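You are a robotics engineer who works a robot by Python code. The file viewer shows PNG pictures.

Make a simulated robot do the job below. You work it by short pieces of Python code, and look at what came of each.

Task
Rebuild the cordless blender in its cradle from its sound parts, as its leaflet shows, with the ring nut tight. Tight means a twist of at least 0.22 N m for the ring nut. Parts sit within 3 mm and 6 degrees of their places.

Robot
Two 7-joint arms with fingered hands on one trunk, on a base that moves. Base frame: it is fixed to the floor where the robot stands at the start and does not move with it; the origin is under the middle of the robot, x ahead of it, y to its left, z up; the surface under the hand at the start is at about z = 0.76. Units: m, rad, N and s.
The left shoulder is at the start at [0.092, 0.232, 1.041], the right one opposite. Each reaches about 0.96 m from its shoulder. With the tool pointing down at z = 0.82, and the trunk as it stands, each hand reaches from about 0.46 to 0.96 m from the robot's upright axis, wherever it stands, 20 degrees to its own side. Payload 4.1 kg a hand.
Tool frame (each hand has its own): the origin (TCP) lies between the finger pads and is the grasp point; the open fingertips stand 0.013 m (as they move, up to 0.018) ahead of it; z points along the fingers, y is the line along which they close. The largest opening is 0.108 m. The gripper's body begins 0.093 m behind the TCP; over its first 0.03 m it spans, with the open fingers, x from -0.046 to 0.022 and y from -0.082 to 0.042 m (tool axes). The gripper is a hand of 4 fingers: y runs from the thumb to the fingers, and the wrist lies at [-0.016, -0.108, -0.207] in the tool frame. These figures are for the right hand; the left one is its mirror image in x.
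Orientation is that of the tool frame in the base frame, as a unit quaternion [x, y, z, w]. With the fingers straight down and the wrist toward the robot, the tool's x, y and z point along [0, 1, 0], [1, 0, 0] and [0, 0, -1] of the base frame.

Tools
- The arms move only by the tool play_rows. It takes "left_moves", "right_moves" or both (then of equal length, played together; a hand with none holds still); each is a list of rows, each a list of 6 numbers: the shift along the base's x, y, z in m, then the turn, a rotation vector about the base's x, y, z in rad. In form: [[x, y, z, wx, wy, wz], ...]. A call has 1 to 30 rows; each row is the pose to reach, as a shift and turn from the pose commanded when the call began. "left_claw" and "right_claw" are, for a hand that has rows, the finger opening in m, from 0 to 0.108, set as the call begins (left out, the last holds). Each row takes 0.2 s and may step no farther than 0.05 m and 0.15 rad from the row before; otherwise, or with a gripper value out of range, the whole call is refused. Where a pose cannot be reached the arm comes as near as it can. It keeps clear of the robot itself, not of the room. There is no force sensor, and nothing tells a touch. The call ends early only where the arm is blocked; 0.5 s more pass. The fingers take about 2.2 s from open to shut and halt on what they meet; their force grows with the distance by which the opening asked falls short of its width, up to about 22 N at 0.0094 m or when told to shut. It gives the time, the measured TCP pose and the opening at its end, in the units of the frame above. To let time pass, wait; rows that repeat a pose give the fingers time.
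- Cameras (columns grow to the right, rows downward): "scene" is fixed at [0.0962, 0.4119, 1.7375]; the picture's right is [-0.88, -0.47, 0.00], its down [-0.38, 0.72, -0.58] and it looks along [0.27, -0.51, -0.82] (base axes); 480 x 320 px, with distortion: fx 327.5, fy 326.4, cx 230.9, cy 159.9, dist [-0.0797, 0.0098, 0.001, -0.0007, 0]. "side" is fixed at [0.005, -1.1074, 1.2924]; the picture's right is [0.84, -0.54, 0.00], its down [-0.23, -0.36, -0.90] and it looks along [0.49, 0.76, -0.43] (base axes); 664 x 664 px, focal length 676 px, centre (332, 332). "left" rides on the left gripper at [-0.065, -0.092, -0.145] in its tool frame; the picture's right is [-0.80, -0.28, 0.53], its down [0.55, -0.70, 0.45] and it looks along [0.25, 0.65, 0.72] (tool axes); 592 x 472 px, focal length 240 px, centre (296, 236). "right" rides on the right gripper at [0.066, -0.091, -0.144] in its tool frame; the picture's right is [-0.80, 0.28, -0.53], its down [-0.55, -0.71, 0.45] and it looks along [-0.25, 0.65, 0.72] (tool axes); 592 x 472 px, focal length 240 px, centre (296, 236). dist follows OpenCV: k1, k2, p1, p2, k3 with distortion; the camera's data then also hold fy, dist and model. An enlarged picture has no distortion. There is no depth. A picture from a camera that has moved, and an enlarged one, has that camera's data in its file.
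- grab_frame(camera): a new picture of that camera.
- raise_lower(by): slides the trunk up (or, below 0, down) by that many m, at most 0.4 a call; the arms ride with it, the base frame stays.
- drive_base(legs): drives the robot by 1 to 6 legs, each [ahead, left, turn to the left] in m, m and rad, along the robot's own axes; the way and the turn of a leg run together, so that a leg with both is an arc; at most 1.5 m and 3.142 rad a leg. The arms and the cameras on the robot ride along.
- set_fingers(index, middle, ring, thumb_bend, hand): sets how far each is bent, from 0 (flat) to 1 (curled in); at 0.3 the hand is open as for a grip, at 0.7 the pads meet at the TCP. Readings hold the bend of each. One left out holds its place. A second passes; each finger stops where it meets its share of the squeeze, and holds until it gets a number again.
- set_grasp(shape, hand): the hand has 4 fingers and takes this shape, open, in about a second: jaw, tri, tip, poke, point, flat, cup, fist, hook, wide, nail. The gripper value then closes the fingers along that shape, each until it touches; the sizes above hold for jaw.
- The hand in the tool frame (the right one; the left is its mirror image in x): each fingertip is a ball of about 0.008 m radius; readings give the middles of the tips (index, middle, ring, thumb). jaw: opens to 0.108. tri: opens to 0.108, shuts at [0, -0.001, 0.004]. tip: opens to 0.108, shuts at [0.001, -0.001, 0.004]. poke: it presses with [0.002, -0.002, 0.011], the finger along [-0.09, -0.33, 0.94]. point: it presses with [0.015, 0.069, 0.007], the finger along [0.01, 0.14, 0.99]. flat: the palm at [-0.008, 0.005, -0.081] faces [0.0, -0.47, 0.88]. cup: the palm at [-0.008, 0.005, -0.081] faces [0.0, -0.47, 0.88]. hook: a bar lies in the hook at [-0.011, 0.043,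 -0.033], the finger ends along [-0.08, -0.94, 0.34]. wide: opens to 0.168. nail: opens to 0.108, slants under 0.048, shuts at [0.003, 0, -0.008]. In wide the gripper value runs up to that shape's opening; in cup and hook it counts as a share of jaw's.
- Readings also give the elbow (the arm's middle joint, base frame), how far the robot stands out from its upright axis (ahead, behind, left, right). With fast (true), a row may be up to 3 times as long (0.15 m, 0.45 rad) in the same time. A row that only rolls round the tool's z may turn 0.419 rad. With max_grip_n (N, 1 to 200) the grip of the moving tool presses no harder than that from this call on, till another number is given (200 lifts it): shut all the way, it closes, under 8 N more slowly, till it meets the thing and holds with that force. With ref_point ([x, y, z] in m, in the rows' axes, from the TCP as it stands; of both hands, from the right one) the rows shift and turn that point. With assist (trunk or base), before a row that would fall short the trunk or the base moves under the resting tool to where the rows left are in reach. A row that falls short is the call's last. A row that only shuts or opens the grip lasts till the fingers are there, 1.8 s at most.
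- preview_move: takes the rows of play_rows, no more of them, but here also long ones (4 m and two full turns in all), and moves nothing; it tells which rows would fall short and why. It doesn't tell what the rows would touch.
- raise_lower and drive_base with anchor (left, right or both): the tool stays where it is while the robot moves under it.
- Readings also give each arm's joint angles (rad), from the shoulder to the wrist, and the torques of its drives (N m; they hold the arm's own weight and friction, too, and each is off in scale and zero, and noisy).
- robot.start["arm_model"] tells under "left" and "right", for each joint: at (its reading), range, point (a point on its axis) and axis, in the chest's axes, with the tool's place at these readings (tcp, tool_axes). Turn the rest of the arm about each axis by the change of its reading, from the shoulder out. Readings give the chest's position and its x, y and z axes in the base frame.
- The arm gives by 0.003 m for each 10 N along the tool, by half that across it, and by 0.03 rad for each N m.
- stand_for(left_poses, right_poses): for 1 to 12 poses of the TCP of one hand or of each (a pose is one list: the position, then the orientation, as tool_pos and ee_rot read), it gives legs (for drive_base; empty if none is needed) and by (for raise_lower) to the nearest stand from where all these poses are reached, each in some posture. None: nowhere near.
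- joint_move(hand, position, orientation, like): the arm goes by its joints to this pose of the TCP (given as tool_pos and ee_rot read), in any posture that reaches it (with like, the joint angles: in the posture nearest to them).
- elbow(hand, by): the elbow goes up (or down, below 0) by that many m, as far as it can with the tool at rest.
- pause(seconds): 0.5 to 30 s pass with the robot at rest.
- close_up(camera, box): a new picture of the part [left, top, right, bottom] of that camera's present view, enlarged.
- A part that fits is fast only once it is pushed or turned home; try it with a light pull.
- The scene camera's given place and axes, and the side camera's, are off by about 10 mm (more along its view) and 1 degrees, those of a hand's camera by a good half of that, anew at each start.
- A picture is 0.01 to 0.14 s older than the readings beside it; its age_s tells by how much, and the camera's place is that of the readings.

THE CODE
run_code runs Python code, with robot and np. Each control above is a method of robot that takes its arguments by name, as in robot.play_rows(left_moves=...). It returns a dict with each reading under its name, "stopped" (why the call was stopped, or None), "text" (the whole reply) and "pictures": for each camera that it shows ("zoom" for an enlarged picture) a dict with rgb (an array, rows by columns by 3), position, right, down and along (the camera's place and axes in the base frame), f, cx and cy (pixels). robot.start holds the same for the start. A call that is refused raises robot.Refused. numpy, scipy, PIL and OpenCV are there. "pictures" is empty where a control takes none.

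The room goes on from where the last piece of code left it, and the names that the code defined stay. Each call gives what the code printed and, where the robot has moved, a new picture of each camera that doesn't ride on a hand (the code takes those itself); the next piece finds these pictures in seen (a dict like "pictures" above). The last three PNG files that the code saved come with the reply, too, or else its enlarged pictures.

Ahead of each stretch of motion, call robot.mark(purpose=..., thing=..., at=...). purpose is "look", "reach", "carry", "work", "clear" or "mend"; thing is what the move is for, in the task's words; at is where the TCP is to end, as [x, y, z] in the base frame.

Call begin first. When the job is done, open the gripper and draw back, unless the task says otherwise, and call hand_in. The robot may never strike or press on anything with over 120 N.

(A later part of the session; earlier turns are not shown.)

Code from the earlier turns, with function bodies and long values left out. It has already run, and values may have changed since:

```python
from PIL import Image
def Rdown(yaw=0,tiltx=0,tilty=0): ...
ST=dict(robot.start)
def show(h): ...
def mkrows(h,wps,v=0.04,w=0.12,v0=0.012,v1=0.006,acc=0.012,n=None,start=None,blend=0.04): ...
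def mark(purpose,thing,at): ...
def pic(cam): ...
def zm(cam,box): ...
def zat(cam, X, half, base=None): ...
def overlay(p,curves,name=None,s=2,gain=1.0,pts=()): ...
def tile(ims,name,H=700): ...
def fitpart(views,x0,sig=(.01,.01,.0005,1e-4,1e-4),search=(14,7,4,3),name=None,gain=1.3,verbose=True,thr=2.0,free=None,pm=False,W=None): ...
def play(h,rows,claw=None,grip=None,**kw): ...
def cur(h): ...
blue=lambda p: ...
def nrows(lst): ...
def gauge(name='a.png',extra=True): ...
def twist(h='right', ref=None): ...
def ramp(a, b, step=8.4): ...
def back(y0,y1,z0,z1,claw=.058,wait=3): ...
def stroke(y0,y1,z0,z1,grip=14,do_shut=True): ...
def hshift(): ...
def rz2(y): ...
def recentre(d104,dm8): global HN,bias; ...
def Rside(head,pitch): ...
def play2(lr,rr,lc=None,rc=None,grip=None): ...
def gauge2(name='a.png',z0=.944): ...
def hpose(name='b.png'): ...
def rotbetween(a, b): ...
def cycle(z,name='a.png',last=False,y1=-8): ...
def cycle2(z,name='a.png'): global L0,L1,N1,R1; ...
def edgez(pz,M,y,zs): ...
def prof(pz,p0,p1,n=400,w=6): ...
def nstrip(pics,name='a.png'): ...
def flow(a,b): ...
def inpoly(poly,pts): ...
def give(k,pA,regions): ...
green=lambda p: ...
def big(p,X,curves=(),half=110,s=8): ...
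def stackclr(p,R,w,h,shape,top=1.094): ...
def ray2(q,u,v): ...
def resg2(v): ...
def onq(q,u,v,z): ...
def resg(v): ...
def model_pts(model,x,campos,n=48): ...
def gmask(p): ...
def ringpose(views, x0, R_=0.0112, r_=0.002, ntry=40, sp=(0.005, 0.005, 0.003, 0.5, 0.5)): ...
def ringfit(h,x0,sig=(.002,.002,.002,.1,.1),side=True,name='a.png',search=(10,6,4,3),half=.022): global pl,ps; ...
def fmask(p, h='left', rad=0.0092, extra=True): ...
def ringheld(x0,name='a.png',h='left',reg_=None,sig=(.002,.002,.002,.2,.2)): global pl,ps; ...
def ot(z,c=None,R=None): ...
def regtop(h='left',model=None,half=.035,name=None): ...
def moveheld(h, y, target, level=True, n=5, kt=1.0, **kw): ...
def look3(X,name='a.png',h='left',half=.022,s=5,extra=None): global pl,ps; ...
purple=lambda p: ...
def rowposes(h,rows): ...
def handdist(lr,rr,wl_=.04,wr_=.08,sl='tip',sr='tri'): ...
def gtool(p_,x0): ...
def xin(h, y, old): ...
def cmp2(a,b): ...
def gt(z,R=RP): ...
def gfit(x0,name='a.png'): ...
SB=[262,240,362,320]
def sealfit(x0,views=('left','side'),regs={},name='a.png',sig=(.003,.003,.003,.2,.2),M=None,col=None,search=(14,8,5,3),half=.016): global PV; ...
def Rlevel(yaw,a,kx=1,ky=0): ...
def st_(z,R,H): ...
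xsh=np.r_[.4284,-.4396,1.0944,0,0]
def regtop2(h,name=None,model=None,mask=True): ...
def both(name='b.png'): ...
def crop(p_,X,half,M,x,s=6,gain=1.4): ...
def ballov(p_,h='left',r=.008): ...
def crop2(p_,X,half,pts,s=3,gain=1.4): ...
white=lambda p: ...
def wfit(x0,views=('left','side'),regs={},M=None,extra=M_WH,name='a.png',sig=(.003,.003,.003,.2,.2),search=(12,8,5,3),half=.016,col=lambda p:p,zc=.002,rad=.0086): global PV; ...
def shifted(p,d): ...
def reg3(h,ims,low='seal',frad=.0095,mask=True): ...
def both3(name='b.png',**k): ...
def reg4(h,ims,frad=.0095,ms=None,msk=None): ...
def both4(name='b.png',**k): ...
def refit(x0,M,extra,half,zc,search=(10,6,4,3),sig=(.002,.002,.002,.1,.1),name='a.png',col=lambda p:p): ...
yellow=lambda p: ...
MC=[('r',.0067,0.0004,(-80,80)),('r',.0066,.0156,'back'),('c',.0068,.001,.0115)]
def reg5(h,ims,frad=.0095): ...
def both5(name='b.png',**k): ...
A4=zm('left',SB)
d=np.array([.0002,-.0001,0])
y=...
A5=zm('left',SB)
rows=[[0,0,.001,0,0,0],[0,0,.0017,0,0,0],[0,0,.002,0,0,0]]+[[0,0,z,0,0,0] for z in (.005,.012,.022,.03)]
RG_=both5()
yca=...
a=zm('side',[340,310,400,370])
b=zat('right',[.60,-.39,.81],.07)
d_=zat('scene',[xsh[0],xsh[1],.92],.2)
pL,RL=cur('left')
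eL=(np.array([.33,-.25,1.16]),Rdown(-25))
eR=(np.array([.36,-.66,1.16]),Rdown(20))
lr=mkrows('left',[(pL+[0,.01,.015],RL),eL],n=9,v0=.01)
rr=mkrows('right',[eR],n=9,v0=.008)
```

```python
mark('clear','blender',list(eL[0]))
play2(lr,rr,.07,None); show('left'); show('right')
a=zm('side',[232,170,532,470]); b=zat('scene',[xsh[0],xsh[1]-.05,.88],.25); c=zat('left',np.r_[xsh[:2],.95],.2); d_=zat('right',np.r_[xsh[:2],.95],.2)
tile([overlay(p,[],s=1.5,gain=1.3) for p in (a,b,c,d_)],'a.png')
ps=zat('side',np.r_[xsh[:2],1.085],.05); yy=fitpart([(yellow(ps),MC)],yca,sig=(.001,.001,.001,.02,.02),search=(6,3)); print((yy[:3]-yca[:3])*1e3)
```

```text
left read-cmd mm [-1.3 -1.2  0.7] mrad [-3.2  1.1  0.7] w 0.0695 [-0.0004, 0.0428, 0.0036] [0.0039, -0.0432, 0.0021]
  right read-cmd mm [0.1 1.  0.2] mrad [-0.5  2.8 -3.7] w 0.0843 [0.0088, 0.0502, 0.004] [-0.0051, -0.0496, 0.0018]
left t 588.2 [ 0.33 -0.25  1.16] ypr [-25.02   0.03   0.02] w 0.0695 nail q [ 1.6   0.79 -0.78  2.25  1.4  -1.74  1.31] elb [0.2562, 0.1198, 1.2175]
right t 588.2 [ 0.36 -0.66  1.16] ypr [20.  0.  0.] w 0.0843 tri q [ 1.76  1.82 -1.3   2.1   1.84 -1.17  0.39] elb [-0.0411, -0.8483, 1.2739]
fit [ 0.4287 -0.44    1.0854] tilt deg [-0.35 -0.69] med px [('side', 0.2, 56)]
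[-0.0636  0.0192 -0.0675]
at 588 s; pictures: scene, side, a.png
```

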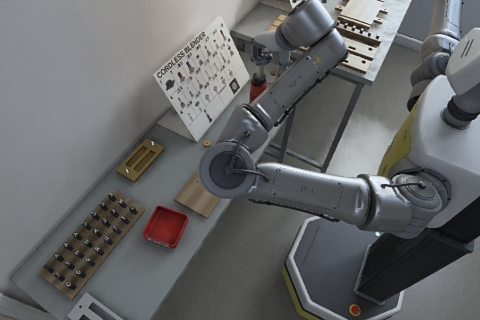

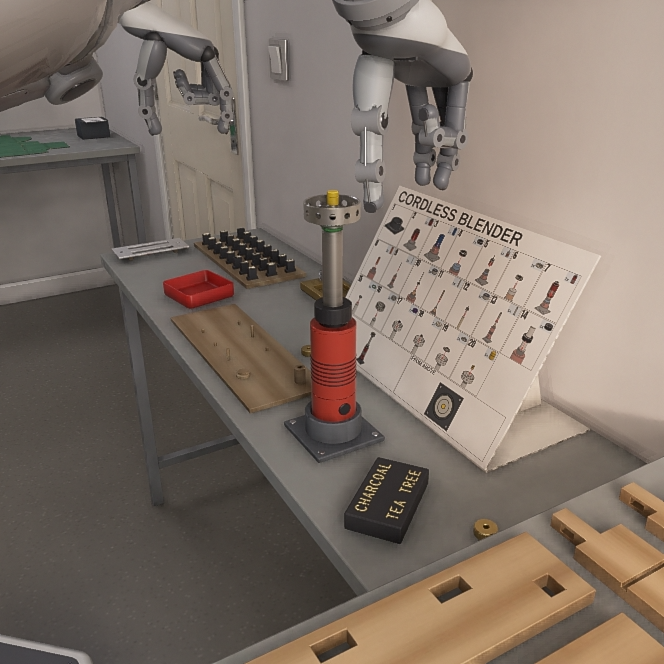

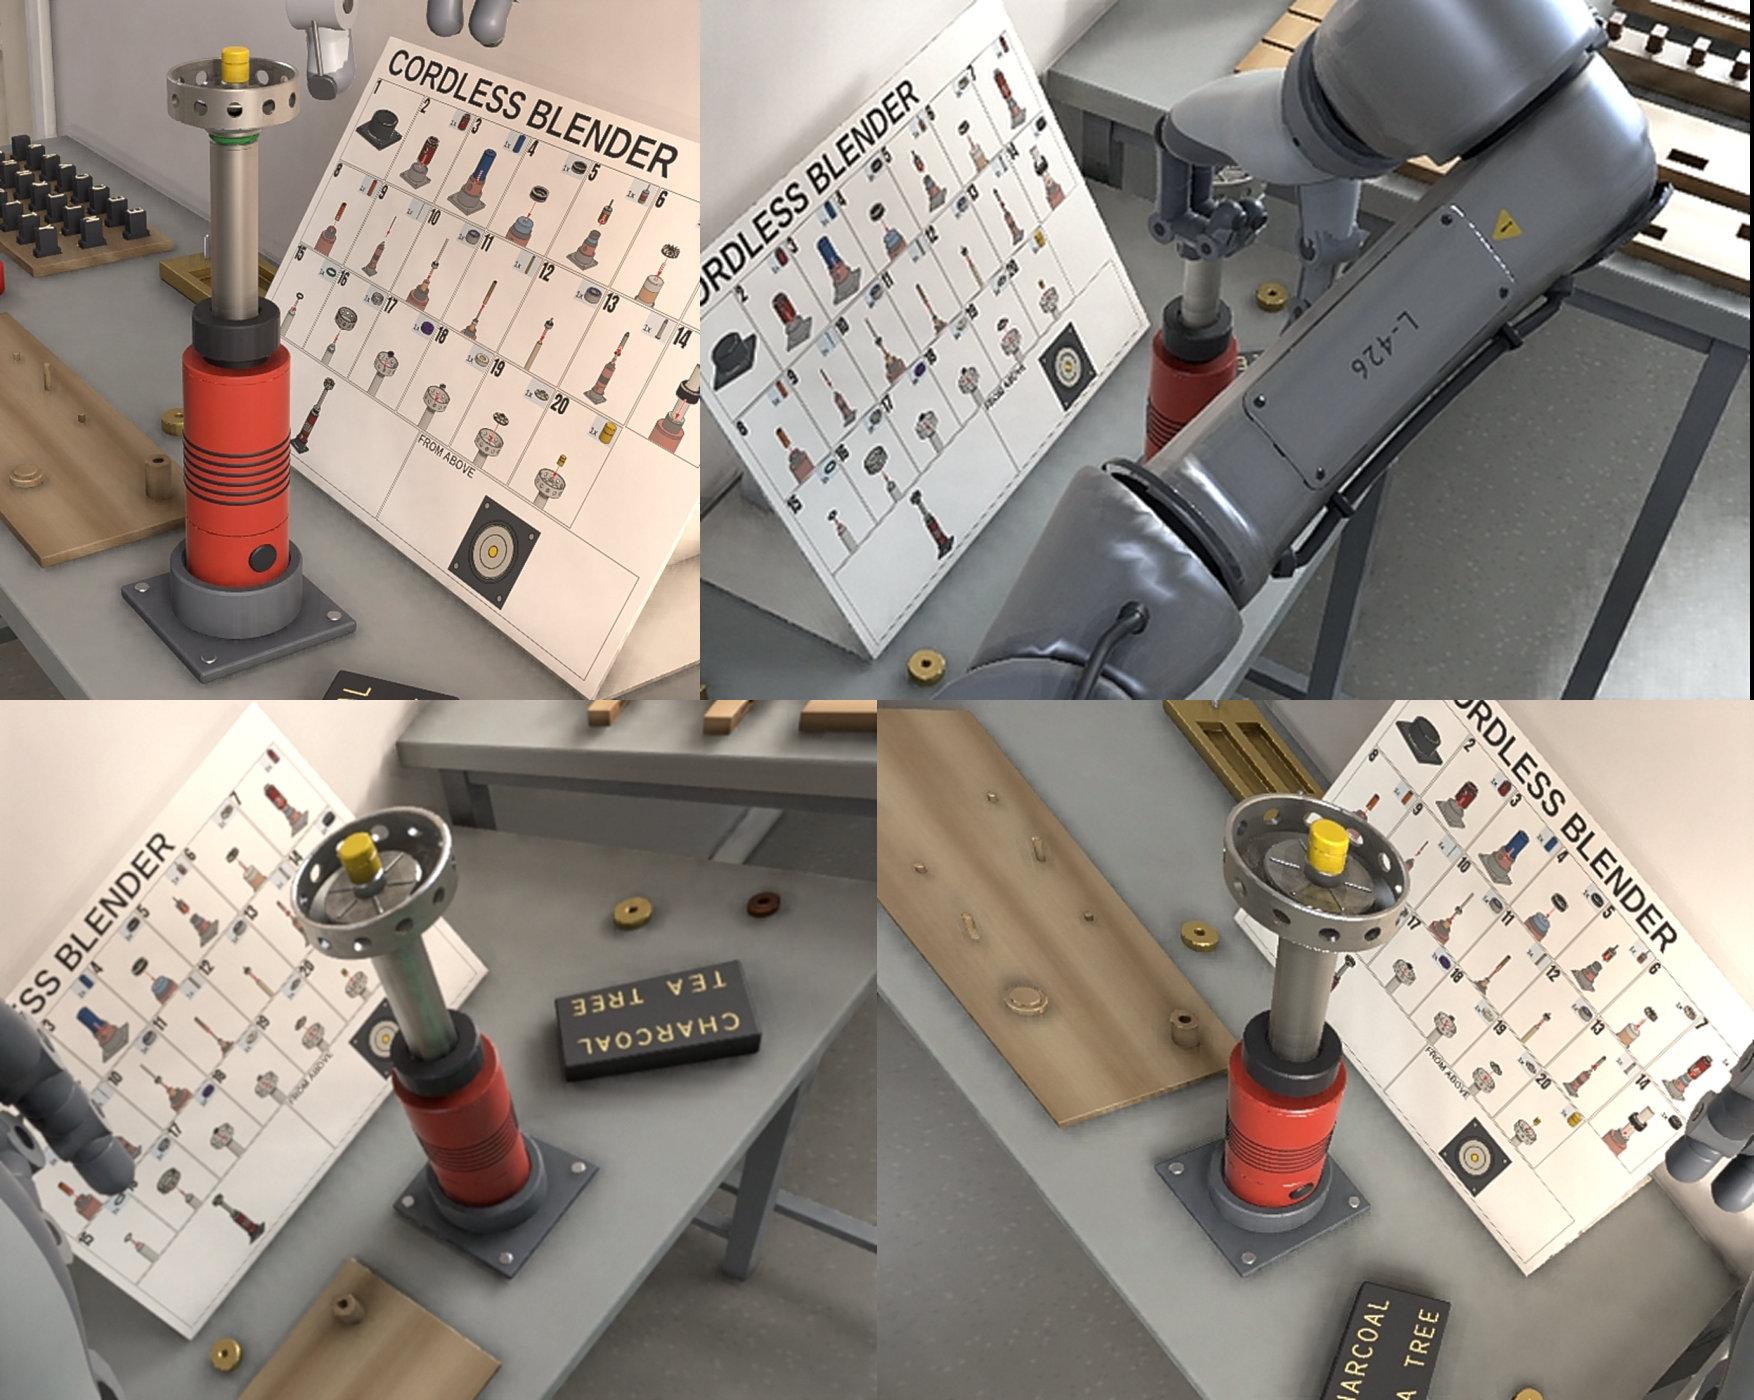

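Request:
hand_in()

```text
Handed in.
```

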